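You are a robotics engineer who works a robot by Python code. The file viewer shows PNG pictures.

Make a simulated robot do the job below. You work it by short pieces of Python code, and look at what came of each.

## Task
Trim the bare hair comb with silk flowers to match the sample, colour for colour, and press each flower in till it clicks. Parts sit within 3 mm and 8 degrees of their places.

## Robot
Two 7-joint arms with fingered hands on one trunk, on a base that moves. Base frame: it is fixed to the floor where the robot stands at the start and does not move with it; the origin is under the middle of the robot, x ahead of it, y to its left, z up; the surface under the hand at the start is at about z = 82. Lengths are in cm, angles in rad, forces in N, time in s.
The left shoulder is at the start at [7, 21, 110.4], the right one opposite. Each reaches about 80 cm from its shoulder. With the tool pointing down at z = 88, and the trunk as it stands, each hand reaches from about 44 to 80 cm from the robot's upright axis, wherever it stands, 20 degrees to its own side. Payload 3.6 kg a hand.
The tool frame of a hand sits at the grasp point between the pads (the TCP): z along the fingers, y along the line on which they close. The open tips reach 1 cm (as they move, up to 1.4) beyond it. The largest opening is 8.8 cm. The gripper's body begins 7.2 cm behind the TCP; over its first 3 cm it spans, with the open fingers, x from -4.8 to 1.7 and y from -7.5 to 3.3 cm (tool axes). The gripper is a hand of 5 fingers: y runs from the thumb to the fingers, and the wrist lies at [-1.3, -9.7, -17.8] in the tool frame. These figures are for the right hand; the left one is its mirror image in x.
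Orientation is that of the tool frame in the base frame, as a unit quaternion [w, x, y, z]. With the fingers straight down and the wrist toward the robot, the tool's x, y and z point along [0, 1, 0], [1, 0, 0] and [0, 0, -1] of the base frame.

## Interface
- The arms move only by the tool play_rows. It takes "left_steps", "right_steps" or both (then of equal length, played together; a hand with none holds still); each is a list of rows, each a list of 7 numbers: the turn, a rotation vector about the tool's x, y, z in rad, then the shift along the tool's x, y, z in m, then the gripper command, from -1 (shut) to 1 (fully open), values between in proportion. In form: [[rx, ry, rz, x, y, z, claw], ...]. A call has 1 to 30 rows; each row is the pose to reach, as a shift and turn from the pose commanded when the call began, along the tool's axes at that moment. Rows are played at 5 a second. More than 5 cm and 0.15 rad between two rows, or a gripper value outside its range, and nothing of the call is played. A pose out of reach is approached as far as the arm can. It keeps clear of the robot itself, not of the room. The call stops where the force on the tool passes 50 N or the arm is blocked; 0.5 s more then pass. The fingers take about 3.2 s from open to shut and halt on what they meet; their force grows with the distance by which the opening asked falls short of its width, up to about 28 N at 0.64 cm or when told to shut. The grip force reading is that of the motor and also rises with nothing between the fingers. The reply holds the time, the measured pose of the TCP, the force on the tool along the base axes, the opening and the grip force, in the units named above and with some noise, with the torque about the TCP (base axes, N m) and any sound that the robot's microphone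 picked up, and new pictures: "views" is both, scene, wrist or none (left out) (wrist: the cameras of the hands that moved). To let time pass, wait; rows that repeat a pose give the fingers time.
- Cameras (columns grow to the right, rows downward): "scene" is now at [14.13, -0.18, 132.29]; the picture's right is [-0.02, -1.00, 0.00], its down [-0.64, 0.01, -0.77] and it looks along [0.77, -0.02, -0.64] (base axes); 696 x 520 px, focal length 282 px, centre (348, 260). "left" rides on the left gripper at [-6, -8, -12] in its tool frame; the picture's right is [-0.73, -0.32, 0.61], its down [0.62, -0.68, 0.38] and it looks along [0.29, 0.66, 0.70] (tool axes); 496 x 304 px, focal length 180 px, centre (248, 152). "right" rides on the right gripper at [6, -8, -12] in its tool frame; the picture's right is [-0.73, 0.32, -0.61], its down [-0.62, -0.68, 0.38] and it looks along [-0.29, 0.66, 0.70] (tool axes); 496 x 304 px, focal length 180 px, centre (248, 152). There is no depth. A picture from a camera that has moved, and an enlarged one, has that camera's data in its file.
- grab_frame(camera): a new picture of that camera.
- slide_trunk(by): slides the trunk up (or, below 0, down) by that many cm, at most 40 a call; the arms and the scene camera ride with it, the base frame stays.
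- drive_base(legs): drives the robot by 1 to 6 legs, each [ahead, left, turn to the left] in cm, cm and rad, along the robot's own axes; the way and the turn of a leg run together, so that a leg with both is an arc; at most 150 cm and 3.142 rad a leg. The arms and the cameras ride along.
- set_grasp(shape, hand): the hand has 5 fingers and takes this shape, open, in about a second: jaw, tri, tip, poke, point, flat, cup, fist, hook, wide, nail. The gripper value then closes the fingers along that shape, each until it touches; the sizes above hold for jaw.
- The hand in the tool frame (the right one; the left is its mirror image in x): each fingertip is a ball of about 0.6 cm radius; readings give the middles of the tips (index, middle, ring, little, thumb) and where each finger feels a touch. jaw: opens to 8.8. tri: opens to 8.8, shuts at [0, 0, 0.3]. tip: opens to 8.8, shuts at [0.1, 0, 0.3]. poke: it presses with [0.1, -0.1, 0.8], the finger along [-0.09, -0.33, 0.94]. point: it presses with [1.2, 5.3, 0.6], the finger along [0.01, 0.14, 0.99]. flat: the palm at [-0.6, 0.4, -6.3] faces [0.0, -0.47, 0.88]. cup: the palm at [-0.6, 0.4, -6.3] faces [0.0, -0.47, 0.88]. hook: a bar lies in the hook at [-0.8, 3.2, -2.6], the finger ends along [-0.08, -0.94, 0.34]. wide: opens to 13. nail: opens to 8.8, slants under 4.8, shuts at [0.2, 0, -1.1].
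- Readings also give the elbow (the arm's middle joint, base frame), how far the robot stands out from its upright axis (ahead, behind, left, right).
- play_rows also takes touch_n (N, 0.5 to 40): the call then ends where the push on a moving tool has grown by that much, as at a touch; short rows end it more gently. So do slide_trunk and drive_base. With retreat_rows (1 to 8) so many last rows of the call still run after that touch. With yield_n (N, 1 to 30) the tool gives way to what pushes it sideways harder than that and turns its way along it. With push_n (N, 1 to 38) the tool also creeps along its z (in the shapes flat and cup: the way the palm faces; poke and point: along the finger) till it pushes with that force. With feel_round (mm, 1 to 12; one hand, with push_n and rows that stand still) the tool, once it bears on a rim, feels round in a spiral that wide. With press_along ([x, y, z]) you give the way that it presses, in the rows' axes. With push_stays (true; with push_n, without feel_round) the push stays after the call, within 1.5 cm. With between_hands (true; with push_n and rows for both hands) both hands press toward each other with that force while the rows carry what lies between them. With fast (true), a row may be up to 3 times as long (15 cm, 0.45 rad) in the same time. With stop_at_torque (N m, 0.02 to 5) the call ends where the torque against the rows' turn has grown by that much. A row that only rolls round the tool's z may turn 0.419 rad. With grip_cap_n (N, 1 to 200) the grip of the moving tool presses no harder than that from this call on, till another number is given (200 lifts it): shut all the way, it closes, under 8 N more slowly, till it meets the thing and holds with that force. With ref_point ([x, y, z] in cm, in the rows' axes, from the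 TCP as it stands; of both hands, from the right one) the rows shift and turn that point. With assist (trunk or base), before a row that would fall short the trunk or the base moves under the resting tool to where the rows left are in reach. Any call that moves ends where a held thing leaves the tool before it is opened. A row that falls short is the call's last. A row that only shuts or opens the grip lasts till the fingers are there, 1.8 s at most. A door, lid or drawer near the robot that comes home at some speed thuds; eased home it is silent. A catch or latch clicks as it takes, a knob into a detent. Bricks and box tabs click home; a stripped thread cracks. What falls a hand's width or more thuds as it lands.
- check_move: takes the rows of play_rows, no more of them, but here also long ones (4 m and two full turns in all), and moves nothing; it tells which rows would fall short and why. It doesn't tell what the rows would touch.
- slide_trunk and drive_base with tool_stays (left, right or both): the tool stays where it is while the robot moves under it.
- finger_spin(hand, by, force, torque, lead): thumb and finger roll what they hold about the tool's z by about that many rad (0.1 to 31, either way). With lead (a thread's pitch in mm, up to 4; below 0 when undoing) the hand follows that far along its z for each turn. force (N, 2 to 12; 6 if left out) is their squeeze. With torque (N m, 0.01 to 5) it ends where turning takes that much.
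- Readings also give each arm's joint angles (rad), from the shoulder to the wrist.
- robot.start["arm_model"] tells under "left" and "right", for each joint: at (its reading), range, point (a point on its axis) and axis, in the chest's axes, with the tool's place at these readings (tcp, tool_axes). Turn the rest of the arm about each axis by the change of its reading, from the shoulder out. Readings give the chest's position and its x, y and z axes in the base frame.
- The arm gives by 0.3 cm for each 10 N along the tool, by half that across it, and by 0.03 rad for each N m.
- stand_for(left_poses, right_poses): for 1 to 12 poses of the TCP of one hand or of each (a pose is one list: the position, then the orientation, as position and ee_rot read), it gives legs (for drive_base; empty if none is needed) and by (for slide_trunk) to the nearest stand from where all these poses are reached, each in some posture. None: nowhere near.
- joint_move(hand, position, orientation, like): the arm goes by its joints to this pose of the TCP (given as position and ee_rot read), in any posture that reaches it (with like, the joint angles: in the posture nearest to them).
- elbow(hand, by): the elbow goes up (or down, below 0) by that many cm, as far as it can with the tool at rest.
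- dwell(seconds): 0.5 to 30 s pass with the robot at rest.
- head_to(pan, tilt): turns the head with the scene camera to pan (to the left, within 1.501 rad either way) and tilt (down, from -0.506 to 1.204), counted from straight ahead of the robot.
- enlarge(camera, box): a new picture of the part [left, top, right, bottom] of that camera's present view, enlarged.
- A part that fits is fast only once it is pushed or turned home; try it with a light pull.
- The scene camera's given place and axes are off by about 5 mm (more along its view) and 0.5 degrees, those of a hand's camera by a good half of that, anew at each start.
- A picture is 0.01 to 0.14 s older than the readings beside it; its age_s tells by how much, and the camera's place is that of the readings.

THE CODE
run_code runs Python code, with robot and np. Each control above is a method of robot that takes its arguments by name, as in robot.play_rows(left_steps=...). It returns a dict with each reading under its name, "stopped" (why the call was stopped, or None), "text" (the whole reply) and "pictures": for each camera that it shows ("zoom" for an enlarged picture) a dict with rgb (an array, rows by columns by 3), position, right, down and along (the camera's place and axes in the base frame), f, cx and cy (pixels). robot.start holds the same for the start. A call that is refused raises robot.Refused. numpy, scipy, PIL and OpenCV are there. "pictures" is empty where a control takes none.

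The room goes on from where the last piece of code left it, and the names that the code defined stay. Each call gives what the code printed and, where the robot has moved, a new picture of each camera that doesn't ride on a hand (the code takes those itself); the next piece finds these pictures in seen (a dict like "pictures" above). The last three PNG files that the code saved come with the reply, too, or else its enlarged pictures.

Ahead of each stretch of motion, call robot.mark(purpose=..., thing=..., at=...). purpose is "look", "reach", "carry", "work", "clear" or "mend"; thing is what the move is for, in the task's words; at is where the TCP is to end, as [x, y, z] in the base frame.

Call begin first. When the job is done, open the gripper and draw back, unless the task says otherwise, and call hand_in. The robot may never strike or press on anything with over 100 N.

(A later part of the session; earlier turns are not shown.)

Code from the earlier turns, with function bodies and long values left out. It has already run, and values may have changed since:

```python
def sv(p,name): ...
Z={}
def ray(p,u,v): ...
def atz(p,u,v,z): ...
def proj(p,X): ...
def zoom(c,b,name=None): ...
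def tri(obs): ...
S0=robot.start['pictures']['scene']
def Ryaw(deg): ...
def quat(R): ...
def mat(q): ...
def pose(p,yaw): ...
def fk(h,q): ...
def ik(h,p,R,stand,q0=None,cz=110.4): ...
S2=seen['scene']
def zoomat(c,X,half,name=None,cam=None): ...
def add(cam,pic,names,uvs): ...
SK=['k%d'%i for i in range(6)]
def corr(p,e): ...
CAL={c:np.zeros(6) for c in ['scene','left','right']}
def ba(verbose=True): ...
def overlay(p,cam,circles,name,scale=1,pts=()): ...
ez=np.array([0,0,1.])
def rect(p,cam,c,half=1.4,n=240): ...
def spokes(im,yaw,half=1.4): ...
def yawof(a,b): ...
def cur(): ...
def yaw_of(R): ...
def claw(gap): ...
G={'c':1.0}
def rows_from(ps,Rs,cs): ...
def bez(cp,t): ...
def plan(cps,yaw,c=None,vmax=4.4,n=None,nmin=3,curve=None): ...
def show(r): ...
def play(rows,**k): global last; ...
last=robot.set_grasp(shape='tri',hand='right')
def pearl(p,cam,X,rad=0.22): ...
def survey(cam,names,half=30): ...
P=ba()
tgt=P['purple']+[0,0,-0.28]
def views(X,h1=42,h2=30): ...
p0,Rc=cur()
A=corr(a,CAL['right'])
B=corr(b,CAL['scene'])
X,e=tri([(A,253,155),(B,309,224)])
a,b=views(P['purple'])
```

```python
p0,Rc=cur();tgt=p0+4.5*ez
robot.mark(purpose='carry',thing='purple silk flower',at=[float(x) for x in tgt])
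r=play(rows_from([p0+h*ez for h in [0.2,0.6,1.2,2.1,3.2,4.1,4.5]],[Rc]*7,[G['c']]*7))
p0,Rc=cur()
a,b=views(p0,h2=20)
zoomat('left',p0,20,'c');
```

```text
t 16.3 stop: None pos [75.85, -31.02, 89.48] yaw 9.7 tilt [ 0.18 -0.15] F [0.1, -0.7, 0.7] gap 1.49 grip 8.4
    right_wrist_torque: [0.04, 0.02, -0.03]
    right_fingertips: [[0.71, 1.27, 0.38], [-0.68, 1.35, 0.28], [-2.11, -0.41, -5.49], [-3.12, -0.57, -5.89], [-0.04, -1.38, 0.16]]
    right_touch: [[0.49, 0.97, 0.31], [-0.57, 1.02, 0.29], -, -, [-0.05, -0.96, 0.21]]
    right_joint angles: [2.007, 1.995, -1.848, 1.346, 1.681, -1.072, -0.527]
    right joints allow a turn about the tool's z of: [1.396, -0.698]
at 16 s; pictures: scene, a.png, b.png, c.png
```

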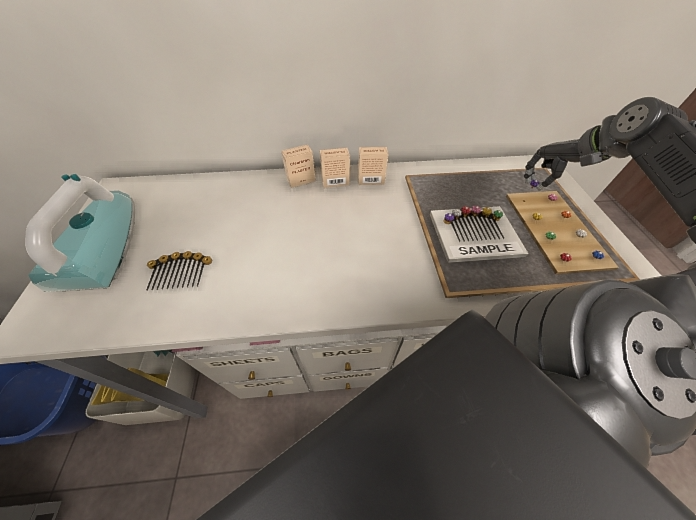

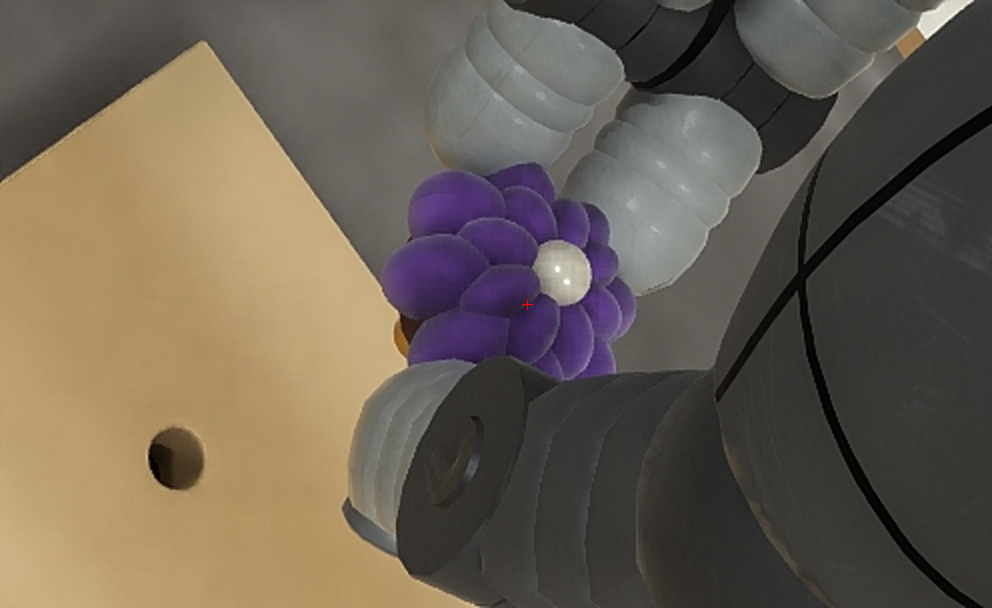

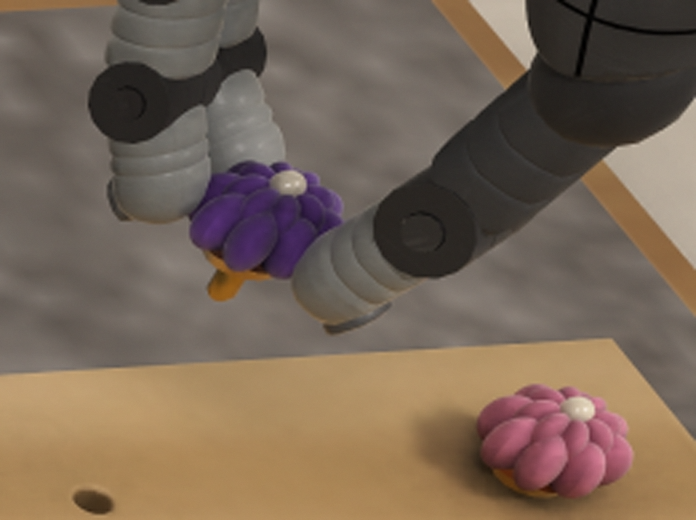

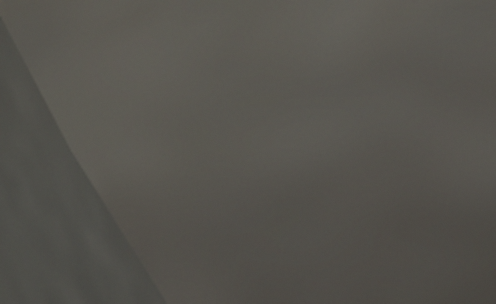

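```python
A=corr(a,CAL['right']);B=corr(b,CAL['scene'])
Xp,e1=tri([(A,562/2,272/2),(B,288,183)]);Xt,e2=tri([(A,418/2,336/2),(B,221,290)]);Xh,e3=tri([(A,176.5/2,458/2),(B,93,501)])
print(Rc.T@(Xp-p0),e1,Rc.T@(Xt-p0),e2,Xt-Xp,'hole',Xh,e3)
tipT=Rc.T@(Xt-p0)
tgt=P['k0']+2.0*ez-Ryaw(10)@tipT
rows=plan([[78,-28,92],[88,5,91],[82,52,90],tgt],10);print(len(rows),tgt)
print(robot.check_move(right_steps=rows)['text'])
print(np.array([p0+Rc@np.array(r_[3:6])*100 for r_ in rows]))
```

```text
[-0.05  0.27 -0.22] [0.01 0.01] [-0.06  0.25  1.67] [0.01 0.01] [-0.01 -0.01 -1.89] hole [ 76.04 -31.15  83.78] [0.02 0.02]
25 [80.57 55.63 86.31]
every row is in reach
right fingertips at the last pose, as now bent (base frame): [[81.6, 56.6, 86.4], [81.9, 55.2, 86.3], [80.3, 53.5, 92.1], [80.5, 52.5, 92.5], [79.1, 55.4, 86.4]]
[[ 76.09 -30.62  89.71]
 [ 76.69 -29.22  90.11]
 [ 77.51 -26.75  90.44]
 [ 78.47 -23.22  90.7 ]
 [ 79.39 -19.13  90.85]
 [ 80.16 -15.    90.92]
 [ 80.82 -10.86  90.94]
 [ 81.39  -6.7   90.92]
 [ 81.86  -2.53  90.87]
 [ 82.25   1.65  90.8 ]
 [ 82.57   5.83  90.71]
 [ 82.81  10.02  90.59]
 [ 82.98  14.21  90.46]
 [ 83.08  18.4   90.3 ]
 [ 83.12  22.59  90.13]
 [ 83.09  26.78  89.93]
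 [ 82.99  30.97  89.7 ]
 [ 82.83  35.16  89.43]
 [ 82.59  39.34  89.12]
 [ 82.27  43.5   88.75]
 [ 81.87  47.65  88.29]
 [ 81.41  51.26  87.74]
 [ 81.01  53.78  87.17]
 [ 80.7   55.22  86.61]
 [ 80.57  55.63  86.31]]
at 16 s; pictures: scene
```

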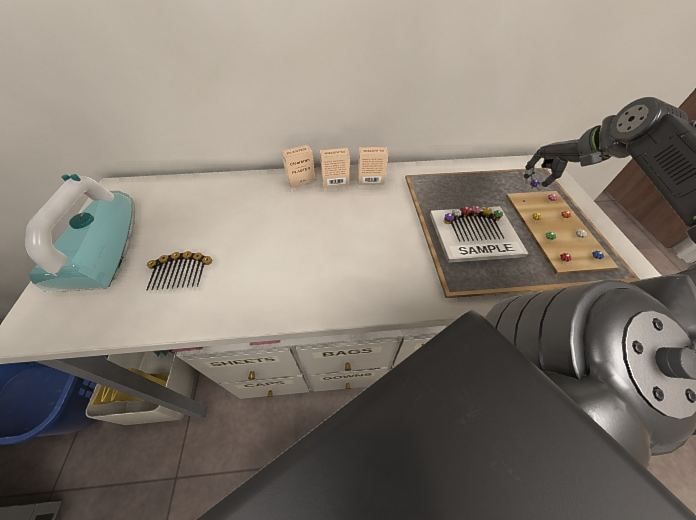

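```python
ir=[tri([(corr(S0,CAL['scene']),*u0),(corr(S2,CAL['scene']),*u2)]) for u0,u2 in [((82,207),(35,228)),((121,182),(72,177)),((116,254),(108,287))]]
print(ir)
camp=tgt+Ryaw(10)@[6,-8,-12]-2.5*ez
d=min(np.linalg.norm(ir[0][0]+(ir[1][0]-ir[0][0])*t-camp) for t in np.linspace(0,1,20));print(camp,d)
if d>7:
    robot.mark(purpose='carry',thing='purple silk flower',at=[float(x) for x in tgt])
    r=play(plan([[78,-28,92],[88,5,91],[81,55,91],tgt],10))
    p0,Rc=cur();a,b=views(p0-2*ez,h2=24);c=zoomat('left',p0-2*ez,30,'c')
```

```text
[(array([81.65, 67.75, 95.27]), array([0.41, 0.41])), (array([93.77, 64.34, 96.51]), array([0.12, 0.12])), (array([76.25, 62.48, 83.22]), array([0.06, 0.06]))]
[71.65 60.15 95.81] 12.58040911690197
t 22.6 stop: None pos [80.59, 55.72, 86.71] yaw 10.2 tilt [0.4  0.12] F [-0.5, 0.5, 0.7] gap 1.47 grip 10.5
    right_wrist_torque: [0.02, -0.02, 0.0]
    right_fingertips: [[0.79, 1.13, 0.31], [-0.83, 1.35, 0.27], [-2.06, -0.37, -5.5], [-3.12, -0.57, -5.89], [-0.09, -1.47, 0.2]]
    right_touch: [[0.47, 0.83, 0.31], [-0.53, 0.89, 0.28], -, -, [-0.22, -1.01, 0.24]]
    right_joint angles: [1.508, -0.14, -1.703, 0.927, 0.948, -1.257, 1.386]
    right joints allow a turn about the tool's z of: [0.349, -1.396]
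at 23 s; pictures: scene, a.png, b.png, c.png
```

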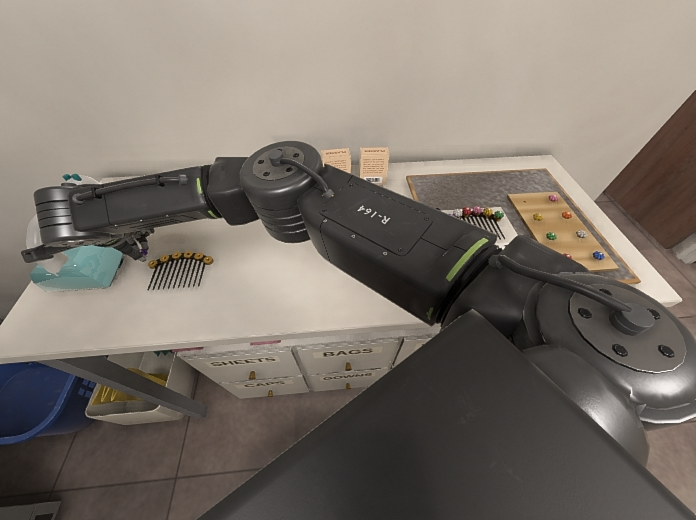

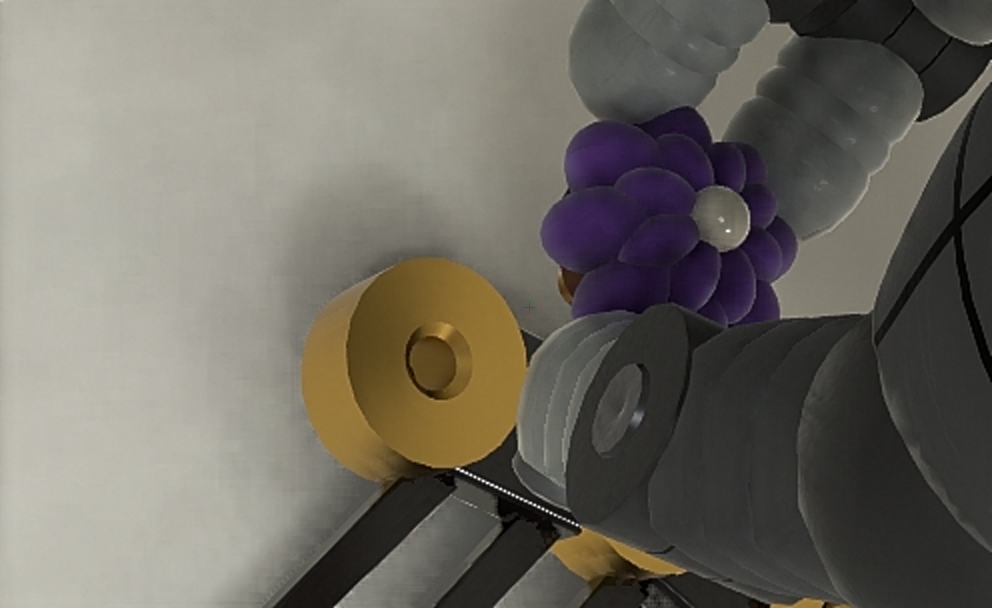

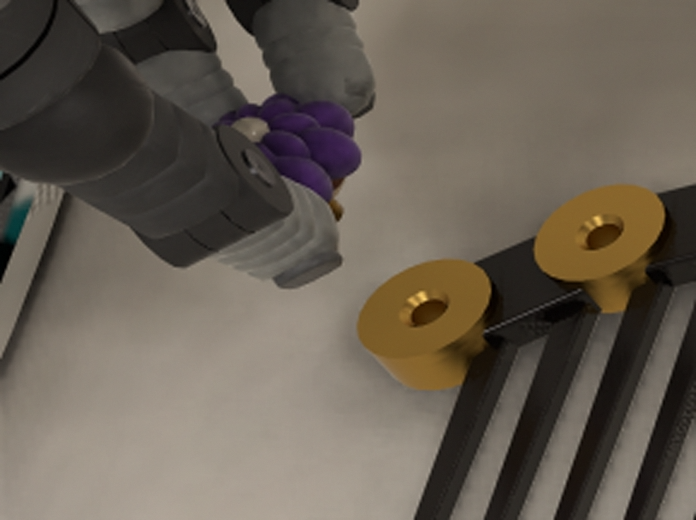

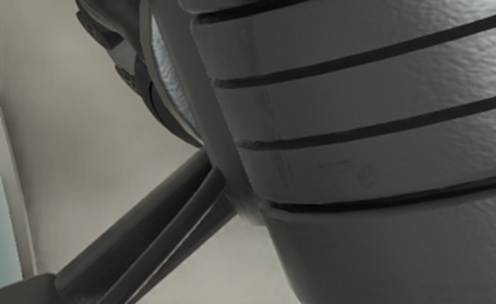

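```python
A=corr(a,CAL['right']);B=corr(b,CAL['scene'])
Xp,e1=tri([(A,721/2,218/2),(B,250,130)]);Xt,e2=tri([(A,581/2,284/2),(B,328,211)]);Xh,e3=tri([(A,438/2,361/2),(B,424,309)])
print('pearl',Xp,Rc.T@(Xp-p0),e1,'\ntip',Xt,Rc.T@(Xt-p0),e2,'\nhole',Xh,e3,P['k0'],atz(A,219,180.5,82.65))
print('pred tip',p0+Rc@tipT,2*proj(A,p0+Rc@tipT),proj(B,p0+Rc@tipT))
for z in [82.65,82.45]:
    print(z,atz(A,219,180.5,z),np.linalg.norm(atz(A,430/2,257/2,z)-atz(A,445/2,467/2,z)))
print(np.linalg.norm(atz(B,357.5,322,82.65)-atz(B,492,296,82.65)))
```

```text
pearl [80.8  55.65 86.91] [-0.11  0.19 -0.19] [0.05 0.05] 
tip [80.79 55.62 85.07] [-0.14  0.17  1.64] [0.05 0.05] 
hole [80.74 55.51 82.79] [0.06 0.06] [80.82 55.61 82.65] [80.89 55.44 82.65]
pred tip [80.86 55.71 85.05] [569.83 273.96] [322.61 206.25]
82.65 [80.89 55.44 82.65] 1.8245247391727542
82.45 [81.   55.38 82.45] 1.8474871658275716
1.822304550020715
at 23 s; pictures: none, as the robot has not moved
```

```python
tgt=p0+(Xh-Xt)+0.45*ez
robot.mark(purpose='carry',thing='purple silk flower',at=[float(x) for x in tgt])
r=play(plan([tgt+ez,tgt],Rc,n=4))
p0,Rc=cur();a,b=views(p0-1.5*ez,h2=24)
```

```text
t 23.8 stop: None pos [80.41, 55.66, 84.75] yaw 10.1 tilt [0.32 0.03] F [-0.1, 0.7, -0.5] gap 1.48 grip 10.2
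    right_wrist_torque: [0.01, 0.02, -0.03]
    right_fingertips: [[0.79, 1.13, 0.31], [-0.83, 1.35, 0.27], [-2.06, -0.37, -5.5], [-3.12, -0.57, -5.89], [-0.09, -1.47, 0.2]]
    right_touch: [[0.47, 0.91, 0.27], [-0.56, 0.94, 0.24], -, -, [-0.1, -1.07, 0.2]]
    right_joint angles: [1.475, -0.143, -1.716, 0.922, 0.923, -1.237, 1.401]
    right joints allow a turn about the tool's z of: [0.349, -1.396]
at 24 s; pictures: scene, a.png, b.png
```

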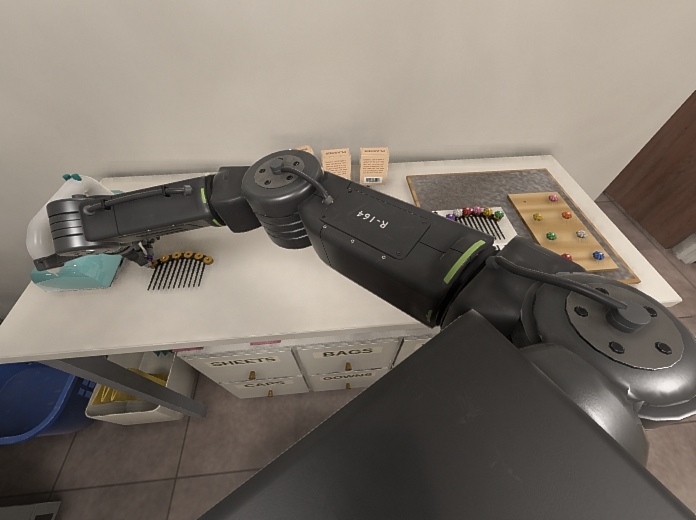

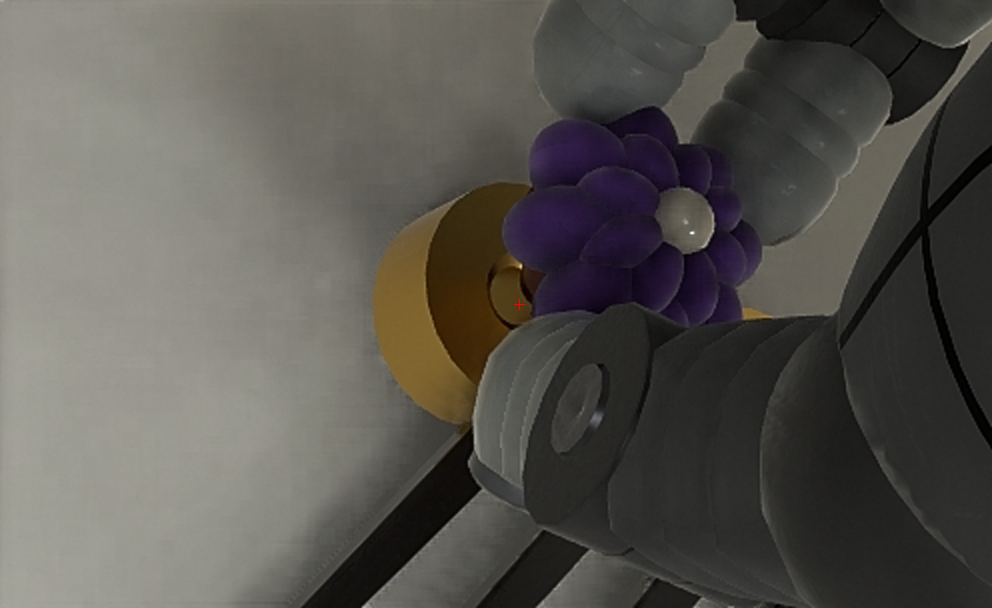

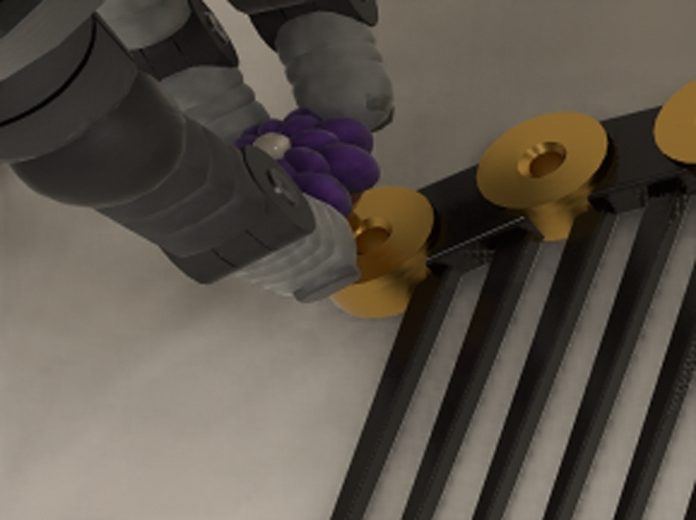

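```python
A=corr(a,CAL['right']);B=corr(b,CAL['scene'])
Xp2,e1=tri([(A,685/2,220/2),(B,272,146)]);Xh2,e3=tri([(A,521/2,292/2),(B,368,235)])
print(Xp2,e1,Rc.T@(Xp2-p0),Xh2,e3,Xh2-(Xp2+Xt-Xp))
overlay(a,'right',[(atz(A,521/2,292/2,Xh2[2]),0.9,(0,255,0)),(atz(A,521/2,292/2,Xh2[2]),0.33,(0,255,0))],'a',scale=2)
overlay(b,'scene',[(atz(B,368,235,Xh2[2]),0.9,(0,255,0)),(atz(B,368,235,Xh2[2]),0.33,(0,255,0))],'b')
```

```text
[80.67 55.61 85.04] [0.05 0.05] [-0.1   0.25 -0.29] [80.8  55.54 82.72] [0.05 0.05] [ 0.13 -0.03 -0.48]
at 24 s; pictures: a.png, b.png
```

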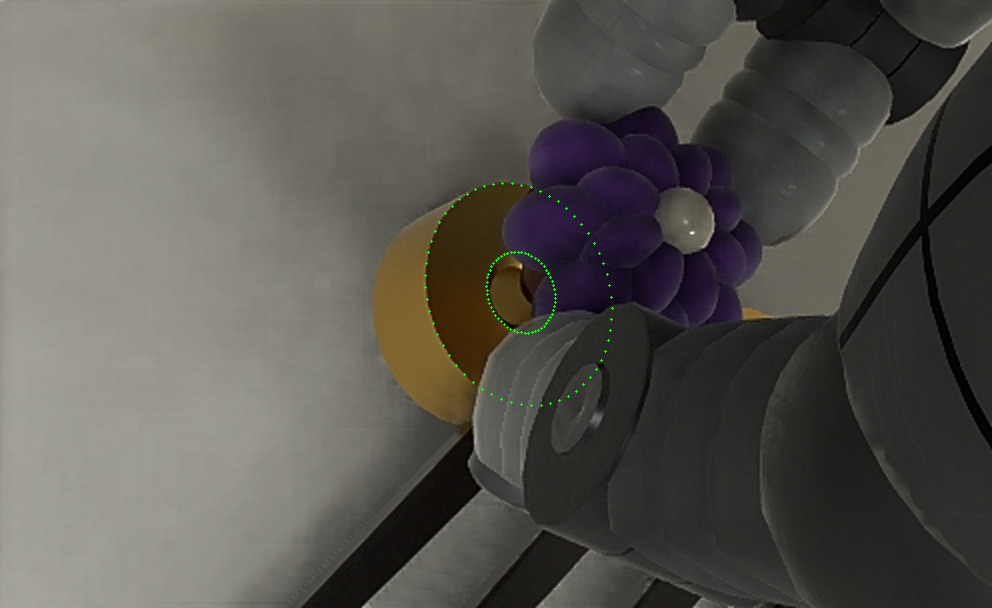

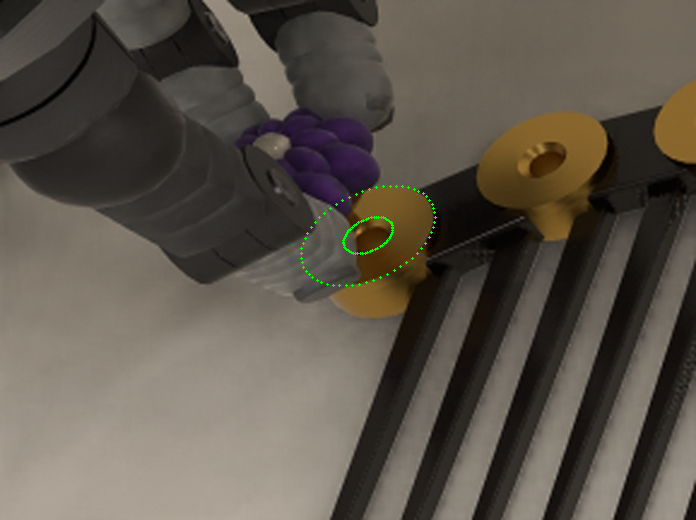

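```python
d=np.array([0.12,-0.03,0]);hs=[0.12,0.25,0.4,0.55,0.7,0.85,1.0,1.1,1.2,1.3,1.4]
robot.mark(purpose='work',thing='purple silk flower',at=[float(x) for x in p0+d-1.1*ez])
r=play(rows_from([p0+d-h*ez for h in hs],[Rc]*len(hs),[G['c']]*len(hs)),touch_n=8)
print(r['text'][-300:])
p0,Rc=cur();a,b=views(p0-1.0*ez,h2=24)
```

```text
t 26.4 stop: None pos [80.44, 55.52, 83.76] yaw 10.1 tilt [0.31 0.19] F [1.2, 0.4, 5.7] gap 1.57 grip 12.4
    right_wrist_torque: [0.04, -0.02, -0.04]
    right_fingertips: [[0.73, 1.3, 0.39], [-0.73, 1.14, 0.18], [-2.06, -0.37, -5.5], [-3.12, -0.57, -5.89], [0.01, -1.44, 0.2]]
    right_touch: [[0.59, 0.99, 0.29], [-0.51, 0.97, 0.19], -, -, [-0.01, -0.97, 0.12]]
    right_joint angles: [1.429, -0.143, -1.676, 0.908, 0.862, -1.239, 1.391]
    right joints allow a turn about the tool's z of: [0.349, -1.396]
    heard: snap
-1.396]
trunk travel left (down, up): [-64.2, 29.8]
robot x, y, heading: [24.14, 25.25, 0.341]
stands out: [67.8, 26.7, 51.9, 26.9]
chest position: [24.3, 25.4, 110.54]
chest axes: [[0.9422, 0.3351, -0.0025], [-0.3351, 0.9422, -0.0013], [0.0019, 0.002, 1.0]]
head pan, tilt: [-0.6, 0.922]
heard: snap
at 26 s; pictures: scene, a.png, b.png
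```

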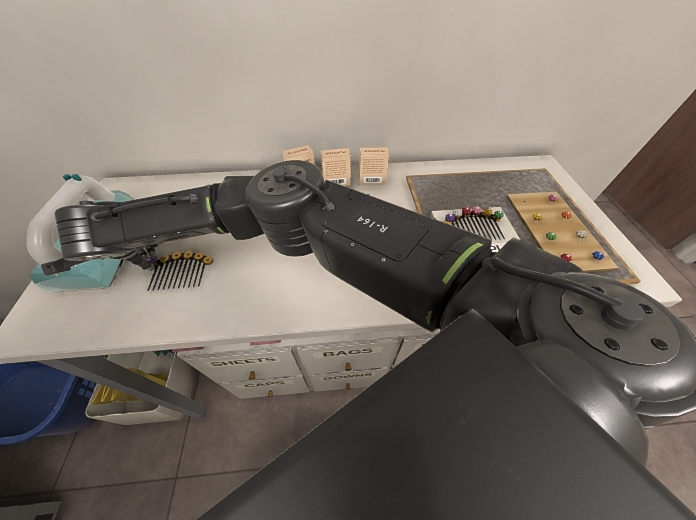

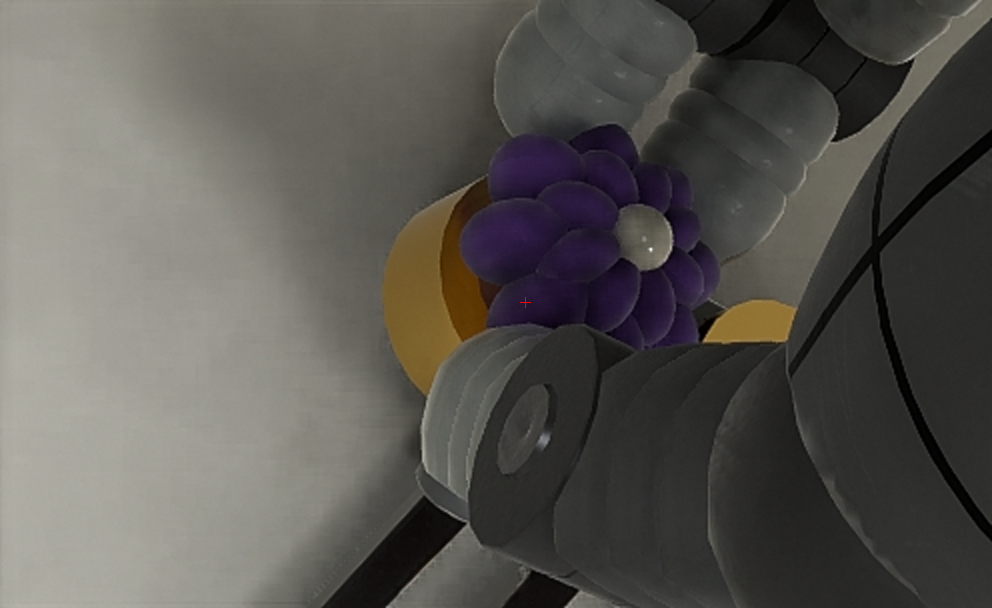

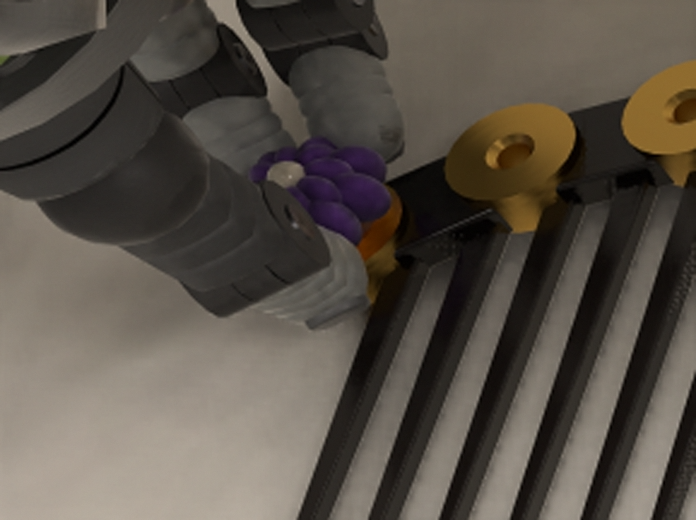

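```python
A=corr(a,CAL['right']);B=corr(b,CAL['scene'])
Xp3,e1=tri([(A,643/2,237/2),(B,286,174)]);print(Xp3,e1,Rc.T@(Xp3-p0),atz(B,510,151,82.72))
overlay(a,'right',[(atz(A,643/2,237/2,Xp3[2])-1.27*ez,0.9,(0,255,0)),(atz(A,643/2,237/2,Xp3[2])-2.05*ez,0.9,(255,0,0))],'a',scale=2)
overlay(b,'scene',[(atz(B,286,174,Xp3[2])-1.27*ez,0.9,(0,255,0))],'b')
p=zoomat('scene',P['s0']-ez,16)
overlay(p,'scene',[(P['s0']-1.27*ez,0.9,(0,255,0)),(P['s0']-2.05*ez,0.9,(255,0,0))],'c',pts=[(P['s0'],(255,0,0))])
```

```text
[80.6  55.53 84.08] [0.02 0.02] [-0.01  0.16 -0.32] [81.46 53.29 82.72]
at 26 s; pictures: a.png, b.png, c.png
```

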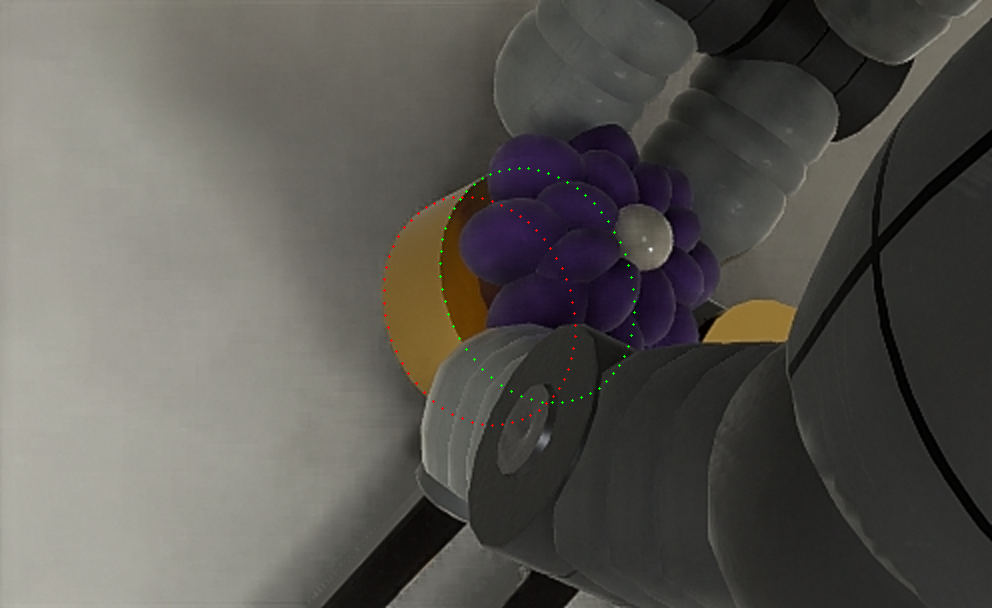

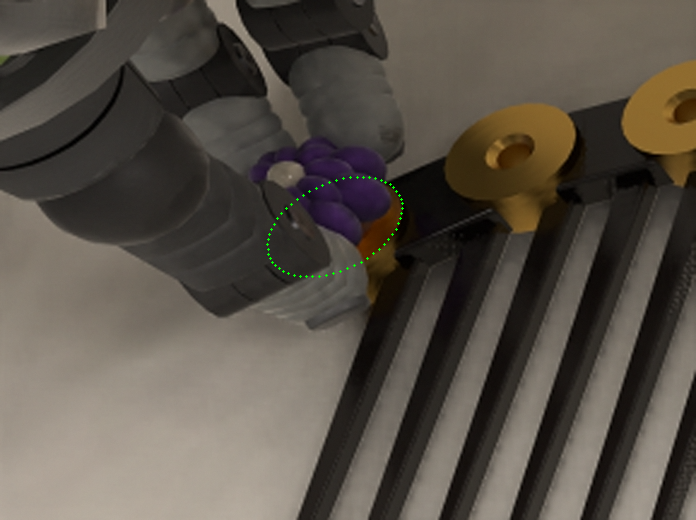

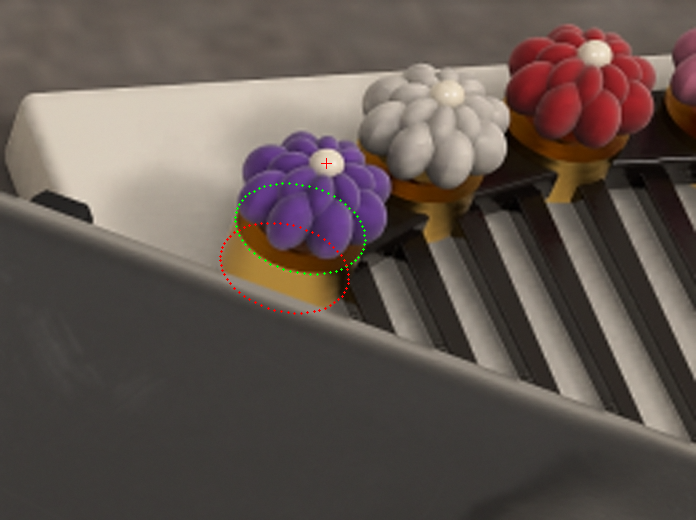

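```python
robot.mark(purpose='work',thing='purple silk flower',at=[float(x) for x in p0+0.4*ez])
r=play(rows_from([p0+h*ez for h in [0.25,0.55,0.75]],[Rc]*3,[G['c']]*3),touch_n=10)
p0,Rc=cur();a,b=views(p0-1.0*ez,h2=24)
```

```text
t 27.6 stop: None pos [80.4, 55.57, 84.14] yaw 10.1 tilt [0.4  0.12] F [0.3, 0.8, -0.6] gap 1.49 grip 9.0
    right_wrist_torque: [0.07, -0.04, -0.02]
    right_fingertips: [[0.79, 1.26, 0.29], [-0.8, 1.3, 0.31], [-2.06, -0.37, -5.5], [-3.12, -0.57, -5.89], [0.01, -1.44, 0.2]]
    right_touch: [[0.48, 0.85, 0.28], [-0.65, 0.87, 0.32], -, -, [-0.12, -1.03, 0.34]]
    right_joint angles: [1.436, -0.141, -1.669, 0.916, 0.864, -1.251, 1.389]
    right joints allow a turn about the tool's z of: [0.349, -1.396]
at 28 s; pictures: scene, a.png, b.png
```

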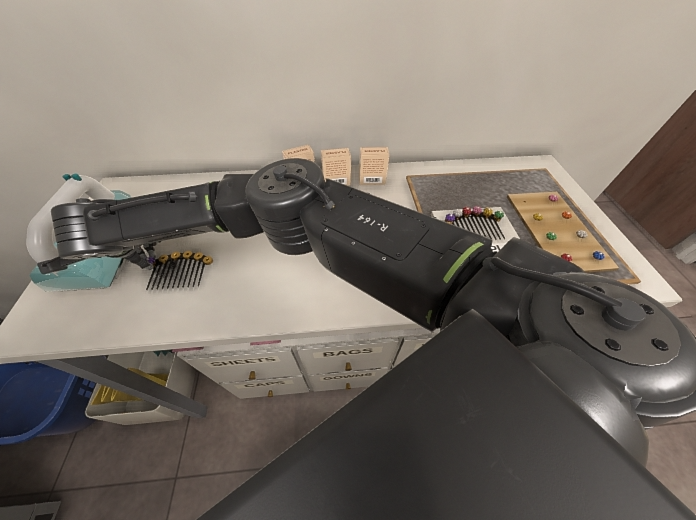

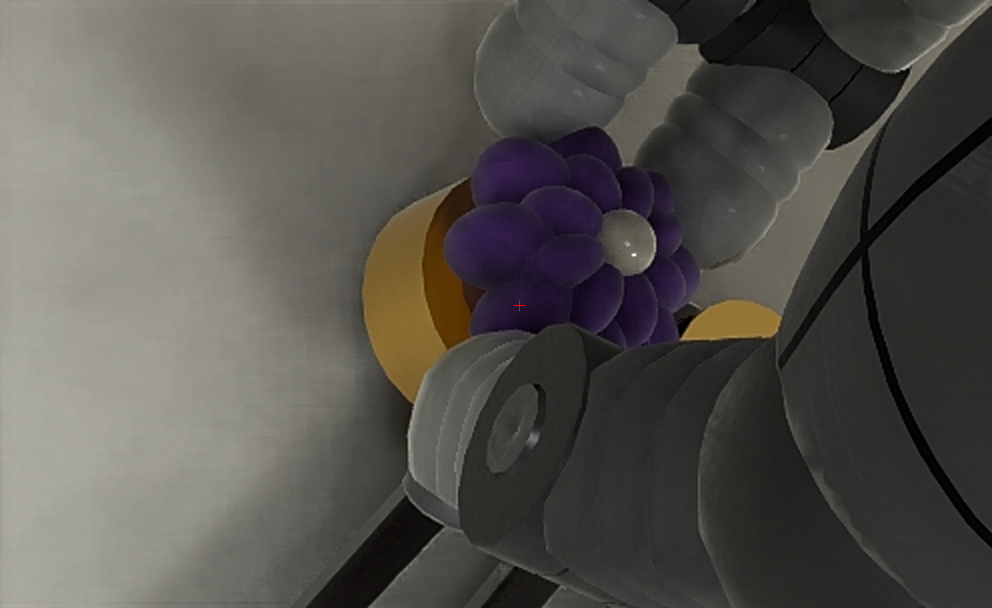

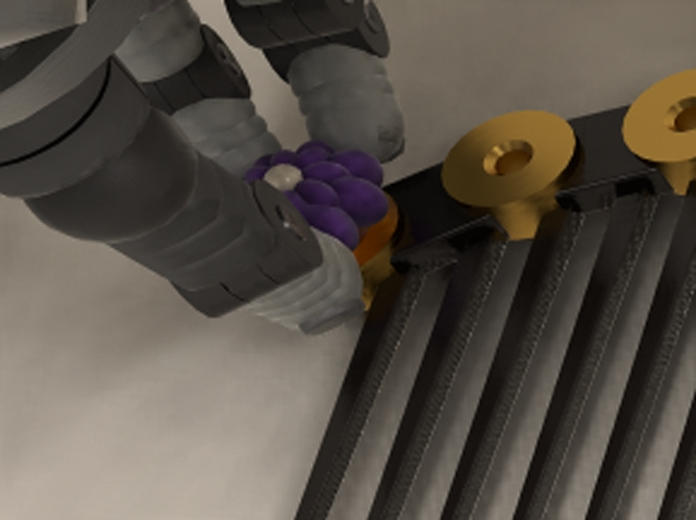

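```python
robot.mark(purpose='clear',thing='purple silk flower',at=[float(x) for x in p0-0.35*ez])
r=play(rows_from([p0-h*ez for h in [0.2,0.38,0.38]],[Rc]*3,[G['c'],G['c'],claw(3.1)]))
def transit(p0,p1,lift0,zt=90.5,bulge=86):
    # rise straight, arc round the shoulder, come down over the target
    a=p0+lift0*ez
    cp=[a,[a[0],a[1],zt+1],[a[0],a[1],zt+0.5],[bulge+6,(a[1]+p1[1])/2,zt],[p1[0],p1[1],zt+1],p1]
    c=bez(cp,np.linspace(0,1,600))
    return np.vstack([np.linspace(p0,a,10)[:-1],c]) if lift0>0 else c
def ok(rows):
    t=robot.check_move(right_steps=rows)['text'].split('\n')[0];print(len(rows),t);return 'every row is in reach' in t
p0,Rc=cur()
tgt=P['white']+[0,0,3.0]
for y in [10,0]:
    rows=plan([],y,claw(3.3),curve=transit(p0,tgt,1.2),vmax=4.6);ok(rows)
print(np.array([p0+Rc@np.array(r_[3:6])*100 for r_ in rows]))
```

```text
t 29.6 stop: None pos [80.44, 55.54, 83.74] yaw 10.1 tilt [0.4  0.12] F [0.2, -0.2, 0.3] gap 3.15 grip 0.0
    right_wrist_torque: [0.03, -0.02, -0.02]
    right_fingertips: [[0.71, 2.12, 0.36], [-0.82, 2.11, 0.29], [-2.08, -0.61, -4.72], [-3.11, -0.68, -5.37], [0.01, -2.2, 0.36]]
    right_joint angles: [1.429, -0.141, -1.67, 0.913, 0.859, -1.244, 1.389]
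    right joints allow a turn about the tool's z of: [0.349, -1.396]
26 every row is in reach
26 every row is in reach
[[ 80.44  55.54  84.3 ]
 [ 80.44  55.52  85.99]
 [ 80.66  54.35  88.41]
 [ 81.13  50.66  89.63]
 [ 81.45  46.21  90.14]
 [ 81.6   41.72  90.4 ]
 [ 81.58  37.22  90.55]
 [ 81.42  32.73  90.64]
 [ 81.14  28.23  90.69]
 [ 80.73  23.75  90.72]
 [ 80.2   19.29  90.74]
 [ 79.55  14.83  90.73]
 [ 78.8   10.4   90.72]
 [ 77.93   5.98  90.69]
 [ 76.95   1.59  90.66]
 [ 75.87  -2.78  90.61]
 [ 74.67  -7.11  90.54]
 [ 73.36 -11.42  90.46]
 [ 71.93 -15.68  90.36]
 [ 70.38 -19.91  90.22]
 [ 68.71 -24.08  90.04]
 [ 66.9  -28.19  89.79]
 [ 65.19 -31.72  89.45]
 [ 63.89 -34.18  89.05]
 [ 63.08 -35.57  88.56]
 [ 62.9  -35.87  88.15]]
at 30 s; pictures: scene
```

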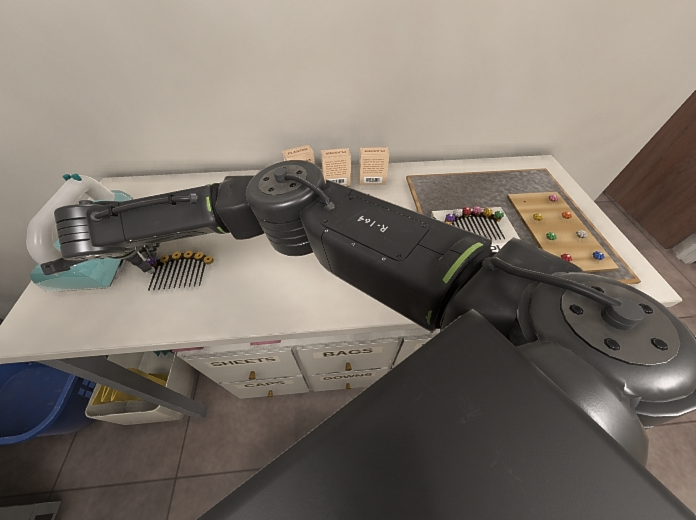

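```python
robot.mark(purpose='reach',thing='white silk flower',at=[float(x) for x in tgt])
r=play(rows)
p0,Rc=cur();a,b=views(P['white']);c=zoomat('scene',[79,50,83],45,'c')
```

```text
t 36.0 stop: None pos [62.77, -35.77, 88.0] yaw 0.2 tilt [-0.49  0.32] F [-0.4, 0.2, 0.7] gap 3.3 grip 0.0
    right_wrist_torque: [0.01, 0.02, 0.0]
    right_fingertips: [[0.77, 2.25, 0.27], [-0.73, 2.23, 0.27], [-2.08, -0.61, -4.72], [-2.98, -0.61, -5.21], [0.04, -2.25, 0.31]]
    right_joint angles: [1.993, 2.346, -1.698, 1.506, 1.588, -1.171, -0.546]
    right joints allow a turn about the tool's z of: [2.967, -0.873]
at 36 s; pictures: scene, a.png, b.png, c.png
```

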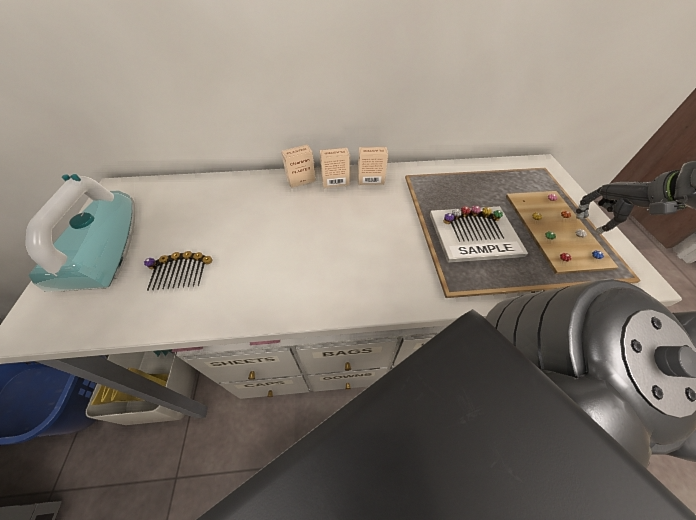

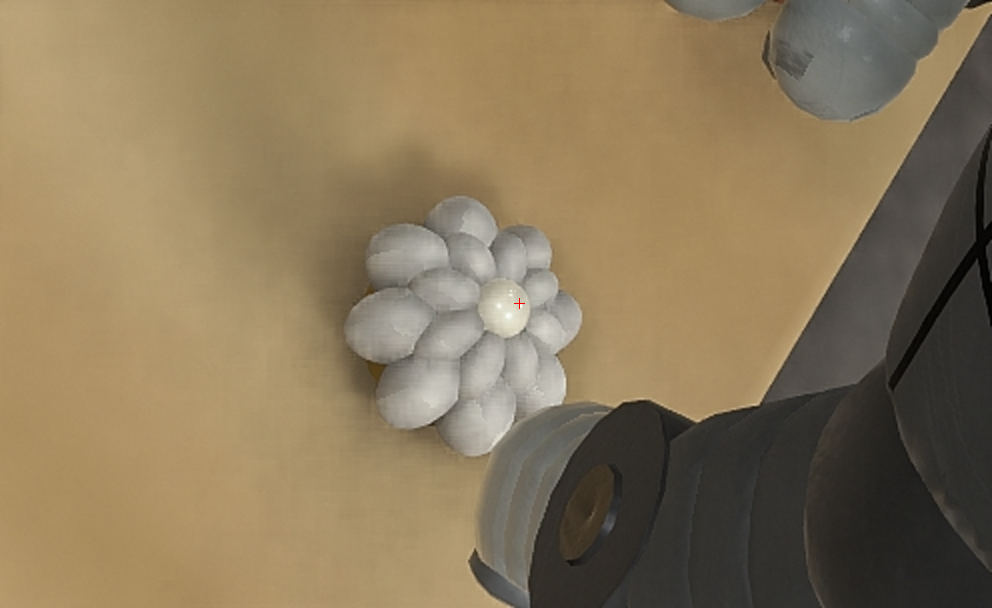

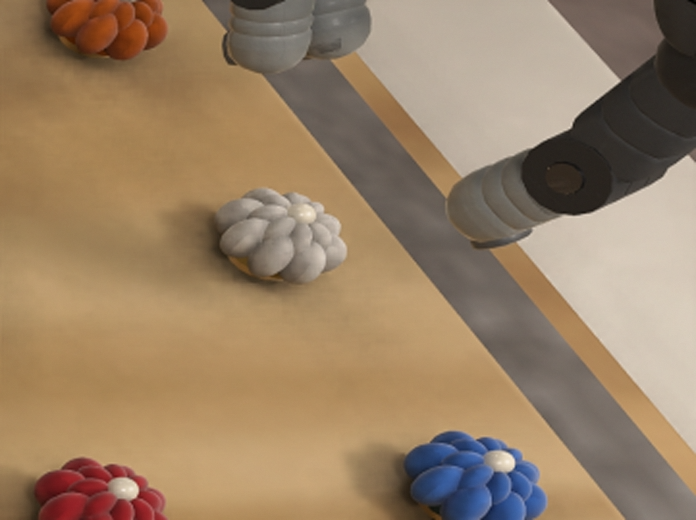

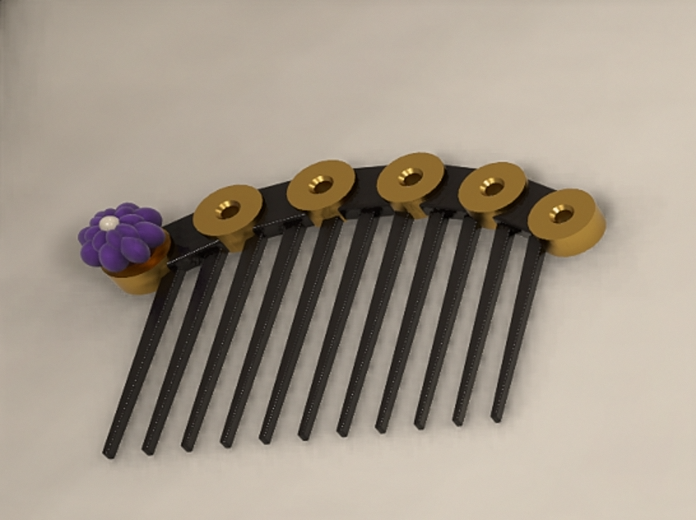

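```python
def upd_comb(c,uvs):
    Cc=corr(c,CAL['scene'])
    for k,uv in uvs.items(): K[k]=atz(Cc,*uv,82.65);print(k,K[k],K[k]-P[k])
K={k:P[k].copy() for k in SK}
upd_comb(c,dict(k1=(228,210),k2=(321,185),k3=(410,177),k4=(491,187),k5=(561,214)))
def pair(ua,ub):
    X,e=tri([(corr(a,CAL['right']),ua[0]/2,ua[1]/2),(corr(b,CAL['scene']),*ub)]);p0,Rc=cur()
    print('pair',X,'err %.2f'%e[0],'tool',Rc.T@(X-p0));return X
def pick(name,X,yaw):
    global a,b
    tgt=X-Ryaw(yaw)@[-0.03,0.12,-0.2]
    robot.mark(purpose='reach',thing=name+' silk flower',at=[float(x) for x in tgt])
    r=play(plan([tgt+1.5*ez,tgt],yaw,claw(2.9),n=6),touch_n=3)
    p0,Rc=cur()
    if np.linalg.norm(p0-tgt)>0.35:
        print('off',p0-tgt);a,b=views(p0,h2=20);return False
    r=play([[0,0,0,0,0,0,claw(0.8)]],grip_cap_n=12)
    if not 1.3<r['right_finger_gap']<1.8:
        a,b=views(p0,h2=20);return False
    p0,Rc=cur()
    robot.mark(purpose='carry',thing=name+' silk flower',at=[float(x) for x in p0+3.5*ez])
    r=play(rows_from([p0+h*ez for h in [0.25,0.7,1.4,2.3,3.1,3.5]],[Rc]*6,[G['c']]*6))
    p0,Rc=cur();a,b=views(p0,h2=20);return True
X=pair((504,308),(302,213))
pick('white',X,0)
```

```text
k1 [81.54 53.33 82.65] [-0.12  0.02  0.  ]
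k2 [81.8  50.9  82.65] [-0.06  0.03  0.  ]
k3 [81.44 48.5  82.65] [0.02 0.04 0.  ]
k4 [80.46 46.28 82.65] [ 0.07  0.03 -0.  ]
k5 [78.94 44.35 82.65] [ 0.12 -0.    0.  ]
pair [ 62.85 -35.78  85.16] err 0.06 tool [-0.02  0.11  2.84]
t 38.1 stop: None pos [63.0, -35.75, 85.1] yaw -0.2 tilt [ 0.08 -0.24] F [-1.0, -0.9, -0.3] gap 3.03 grip 0.1
    right_wrist_torque: [-0.01, 0.0, -0.01]
    right_fingertips: [[0.67, 1.98, 0.39], [-0.63, 2.11, 0.34], [-2.08, -0.61, -4.72], [-2.98, -0.61, -5.21], [0.02, -2.09, 0.28]]
    right_joint angles: [2.046, 2.368, -1.782, 1.499, 1.555, -1.11, -0.571]
    right joints allow a turn about the tool's z of: [3.142, -0.873]
t 39.4 stop: None pos [63.0, -35.8, 85.13] yaw -0.2 tilt [-0.   -0.32] F [-3.5, 0.2, -0.7] gap 2.04 grip 12.3
    right_mean force: [-1.49, 0.11, 0.27]
    right_wrist_torque: [0.0, 0.02, 0.0]
    right_fingertips: [[0.73, 1.36, 0.22], [-0.79, 1.45, 0.18], [-2.09, -0.63, -5.08], [-2.99, -0.61, -5.6], [0.12, -1.35, 0.2]]
    right_touch: [[0.45, 1.11, 0.19], [-0.58, 1.11, 0.18], -, -, [-0.02, -0.85, 0.2]]
    right_joint angles: [2.046, 2.368, -1.78, 1.499, 1.555, -1.112, -0.569]
    right joints allow a turn about the tool's z of: [3.142, -0.873]
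at 39 s; pictures: scene, a.png, b.png
```

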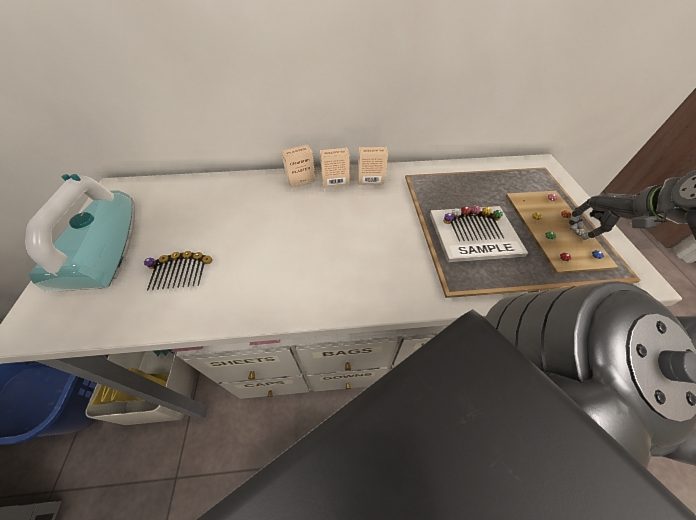

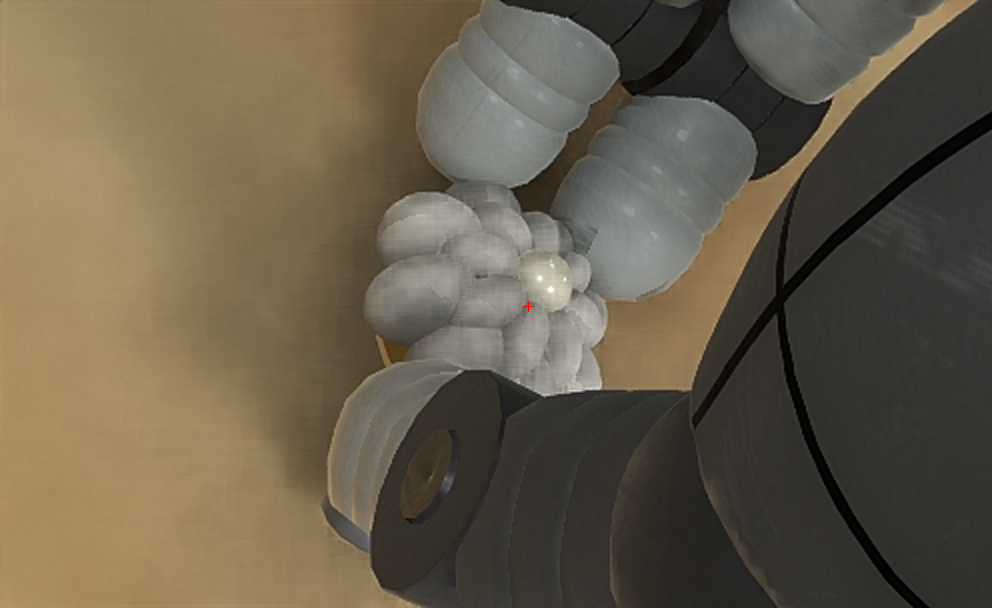

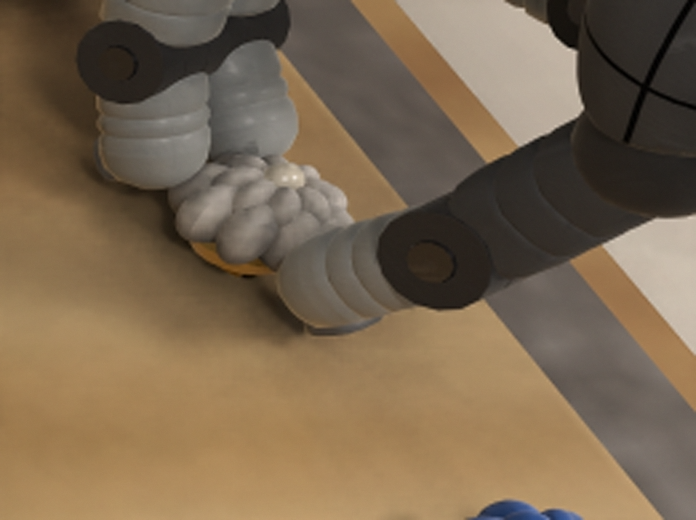

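```python
X2=pair((547,283),(287,174));print(X2-X)
print(last['right_finger_gap'])
A=corr(a,CAL['right']);B=corr(b,CAL['scene'])
overlay(a,'right',[(atz(A,547/2,283/2,X2[2])-1.27*ez,0.72,(0,255,0)),(atz(A,547/2,283/2,X2[2])-0.65*ez,1.0,(255,0,0))],'a',scale=2)
overlay(b,'scene',[(atz(B,287,174,X2[2])-1.27*ez,0.72,(0,255,0)),(atz(B,287,174,X2[2])-0.65*ez,1.0,(255,0,0))],'b')
p=zoomat('scene',P['orange'],20);Xo=atz(corr(p,CAL['scene']),*pearl(p,'scene',P['orange'])[1],85.15)
overlay(p,'scene',[(Xo-1.27*ez,0.72,(0,255,0)),(Xo-0.65*ez,1.0,(255,255,255))],'c')
```

```text
pair [ 63.21 -35.76  85.28] err 0.06 tool [ 0.04  0.21 -0.15]
[0.36 0.02 0.12]
2.04
Traceback (most recent call last):
  File "code35", line 7, in <module>
    p=zoomat('scene',P['orange'],20);Xo=atz(corr(p,CAL['scene']),*pearl(p,'scene',P['orange'])[1],85.15)
                                                                  ~~~~~~~~~~~~~~~~~~~~~~~~~~~~^^^
TypeError: 'NoneType' object is not subscriptable
at 39 s; pictures: a.png, b.png
```

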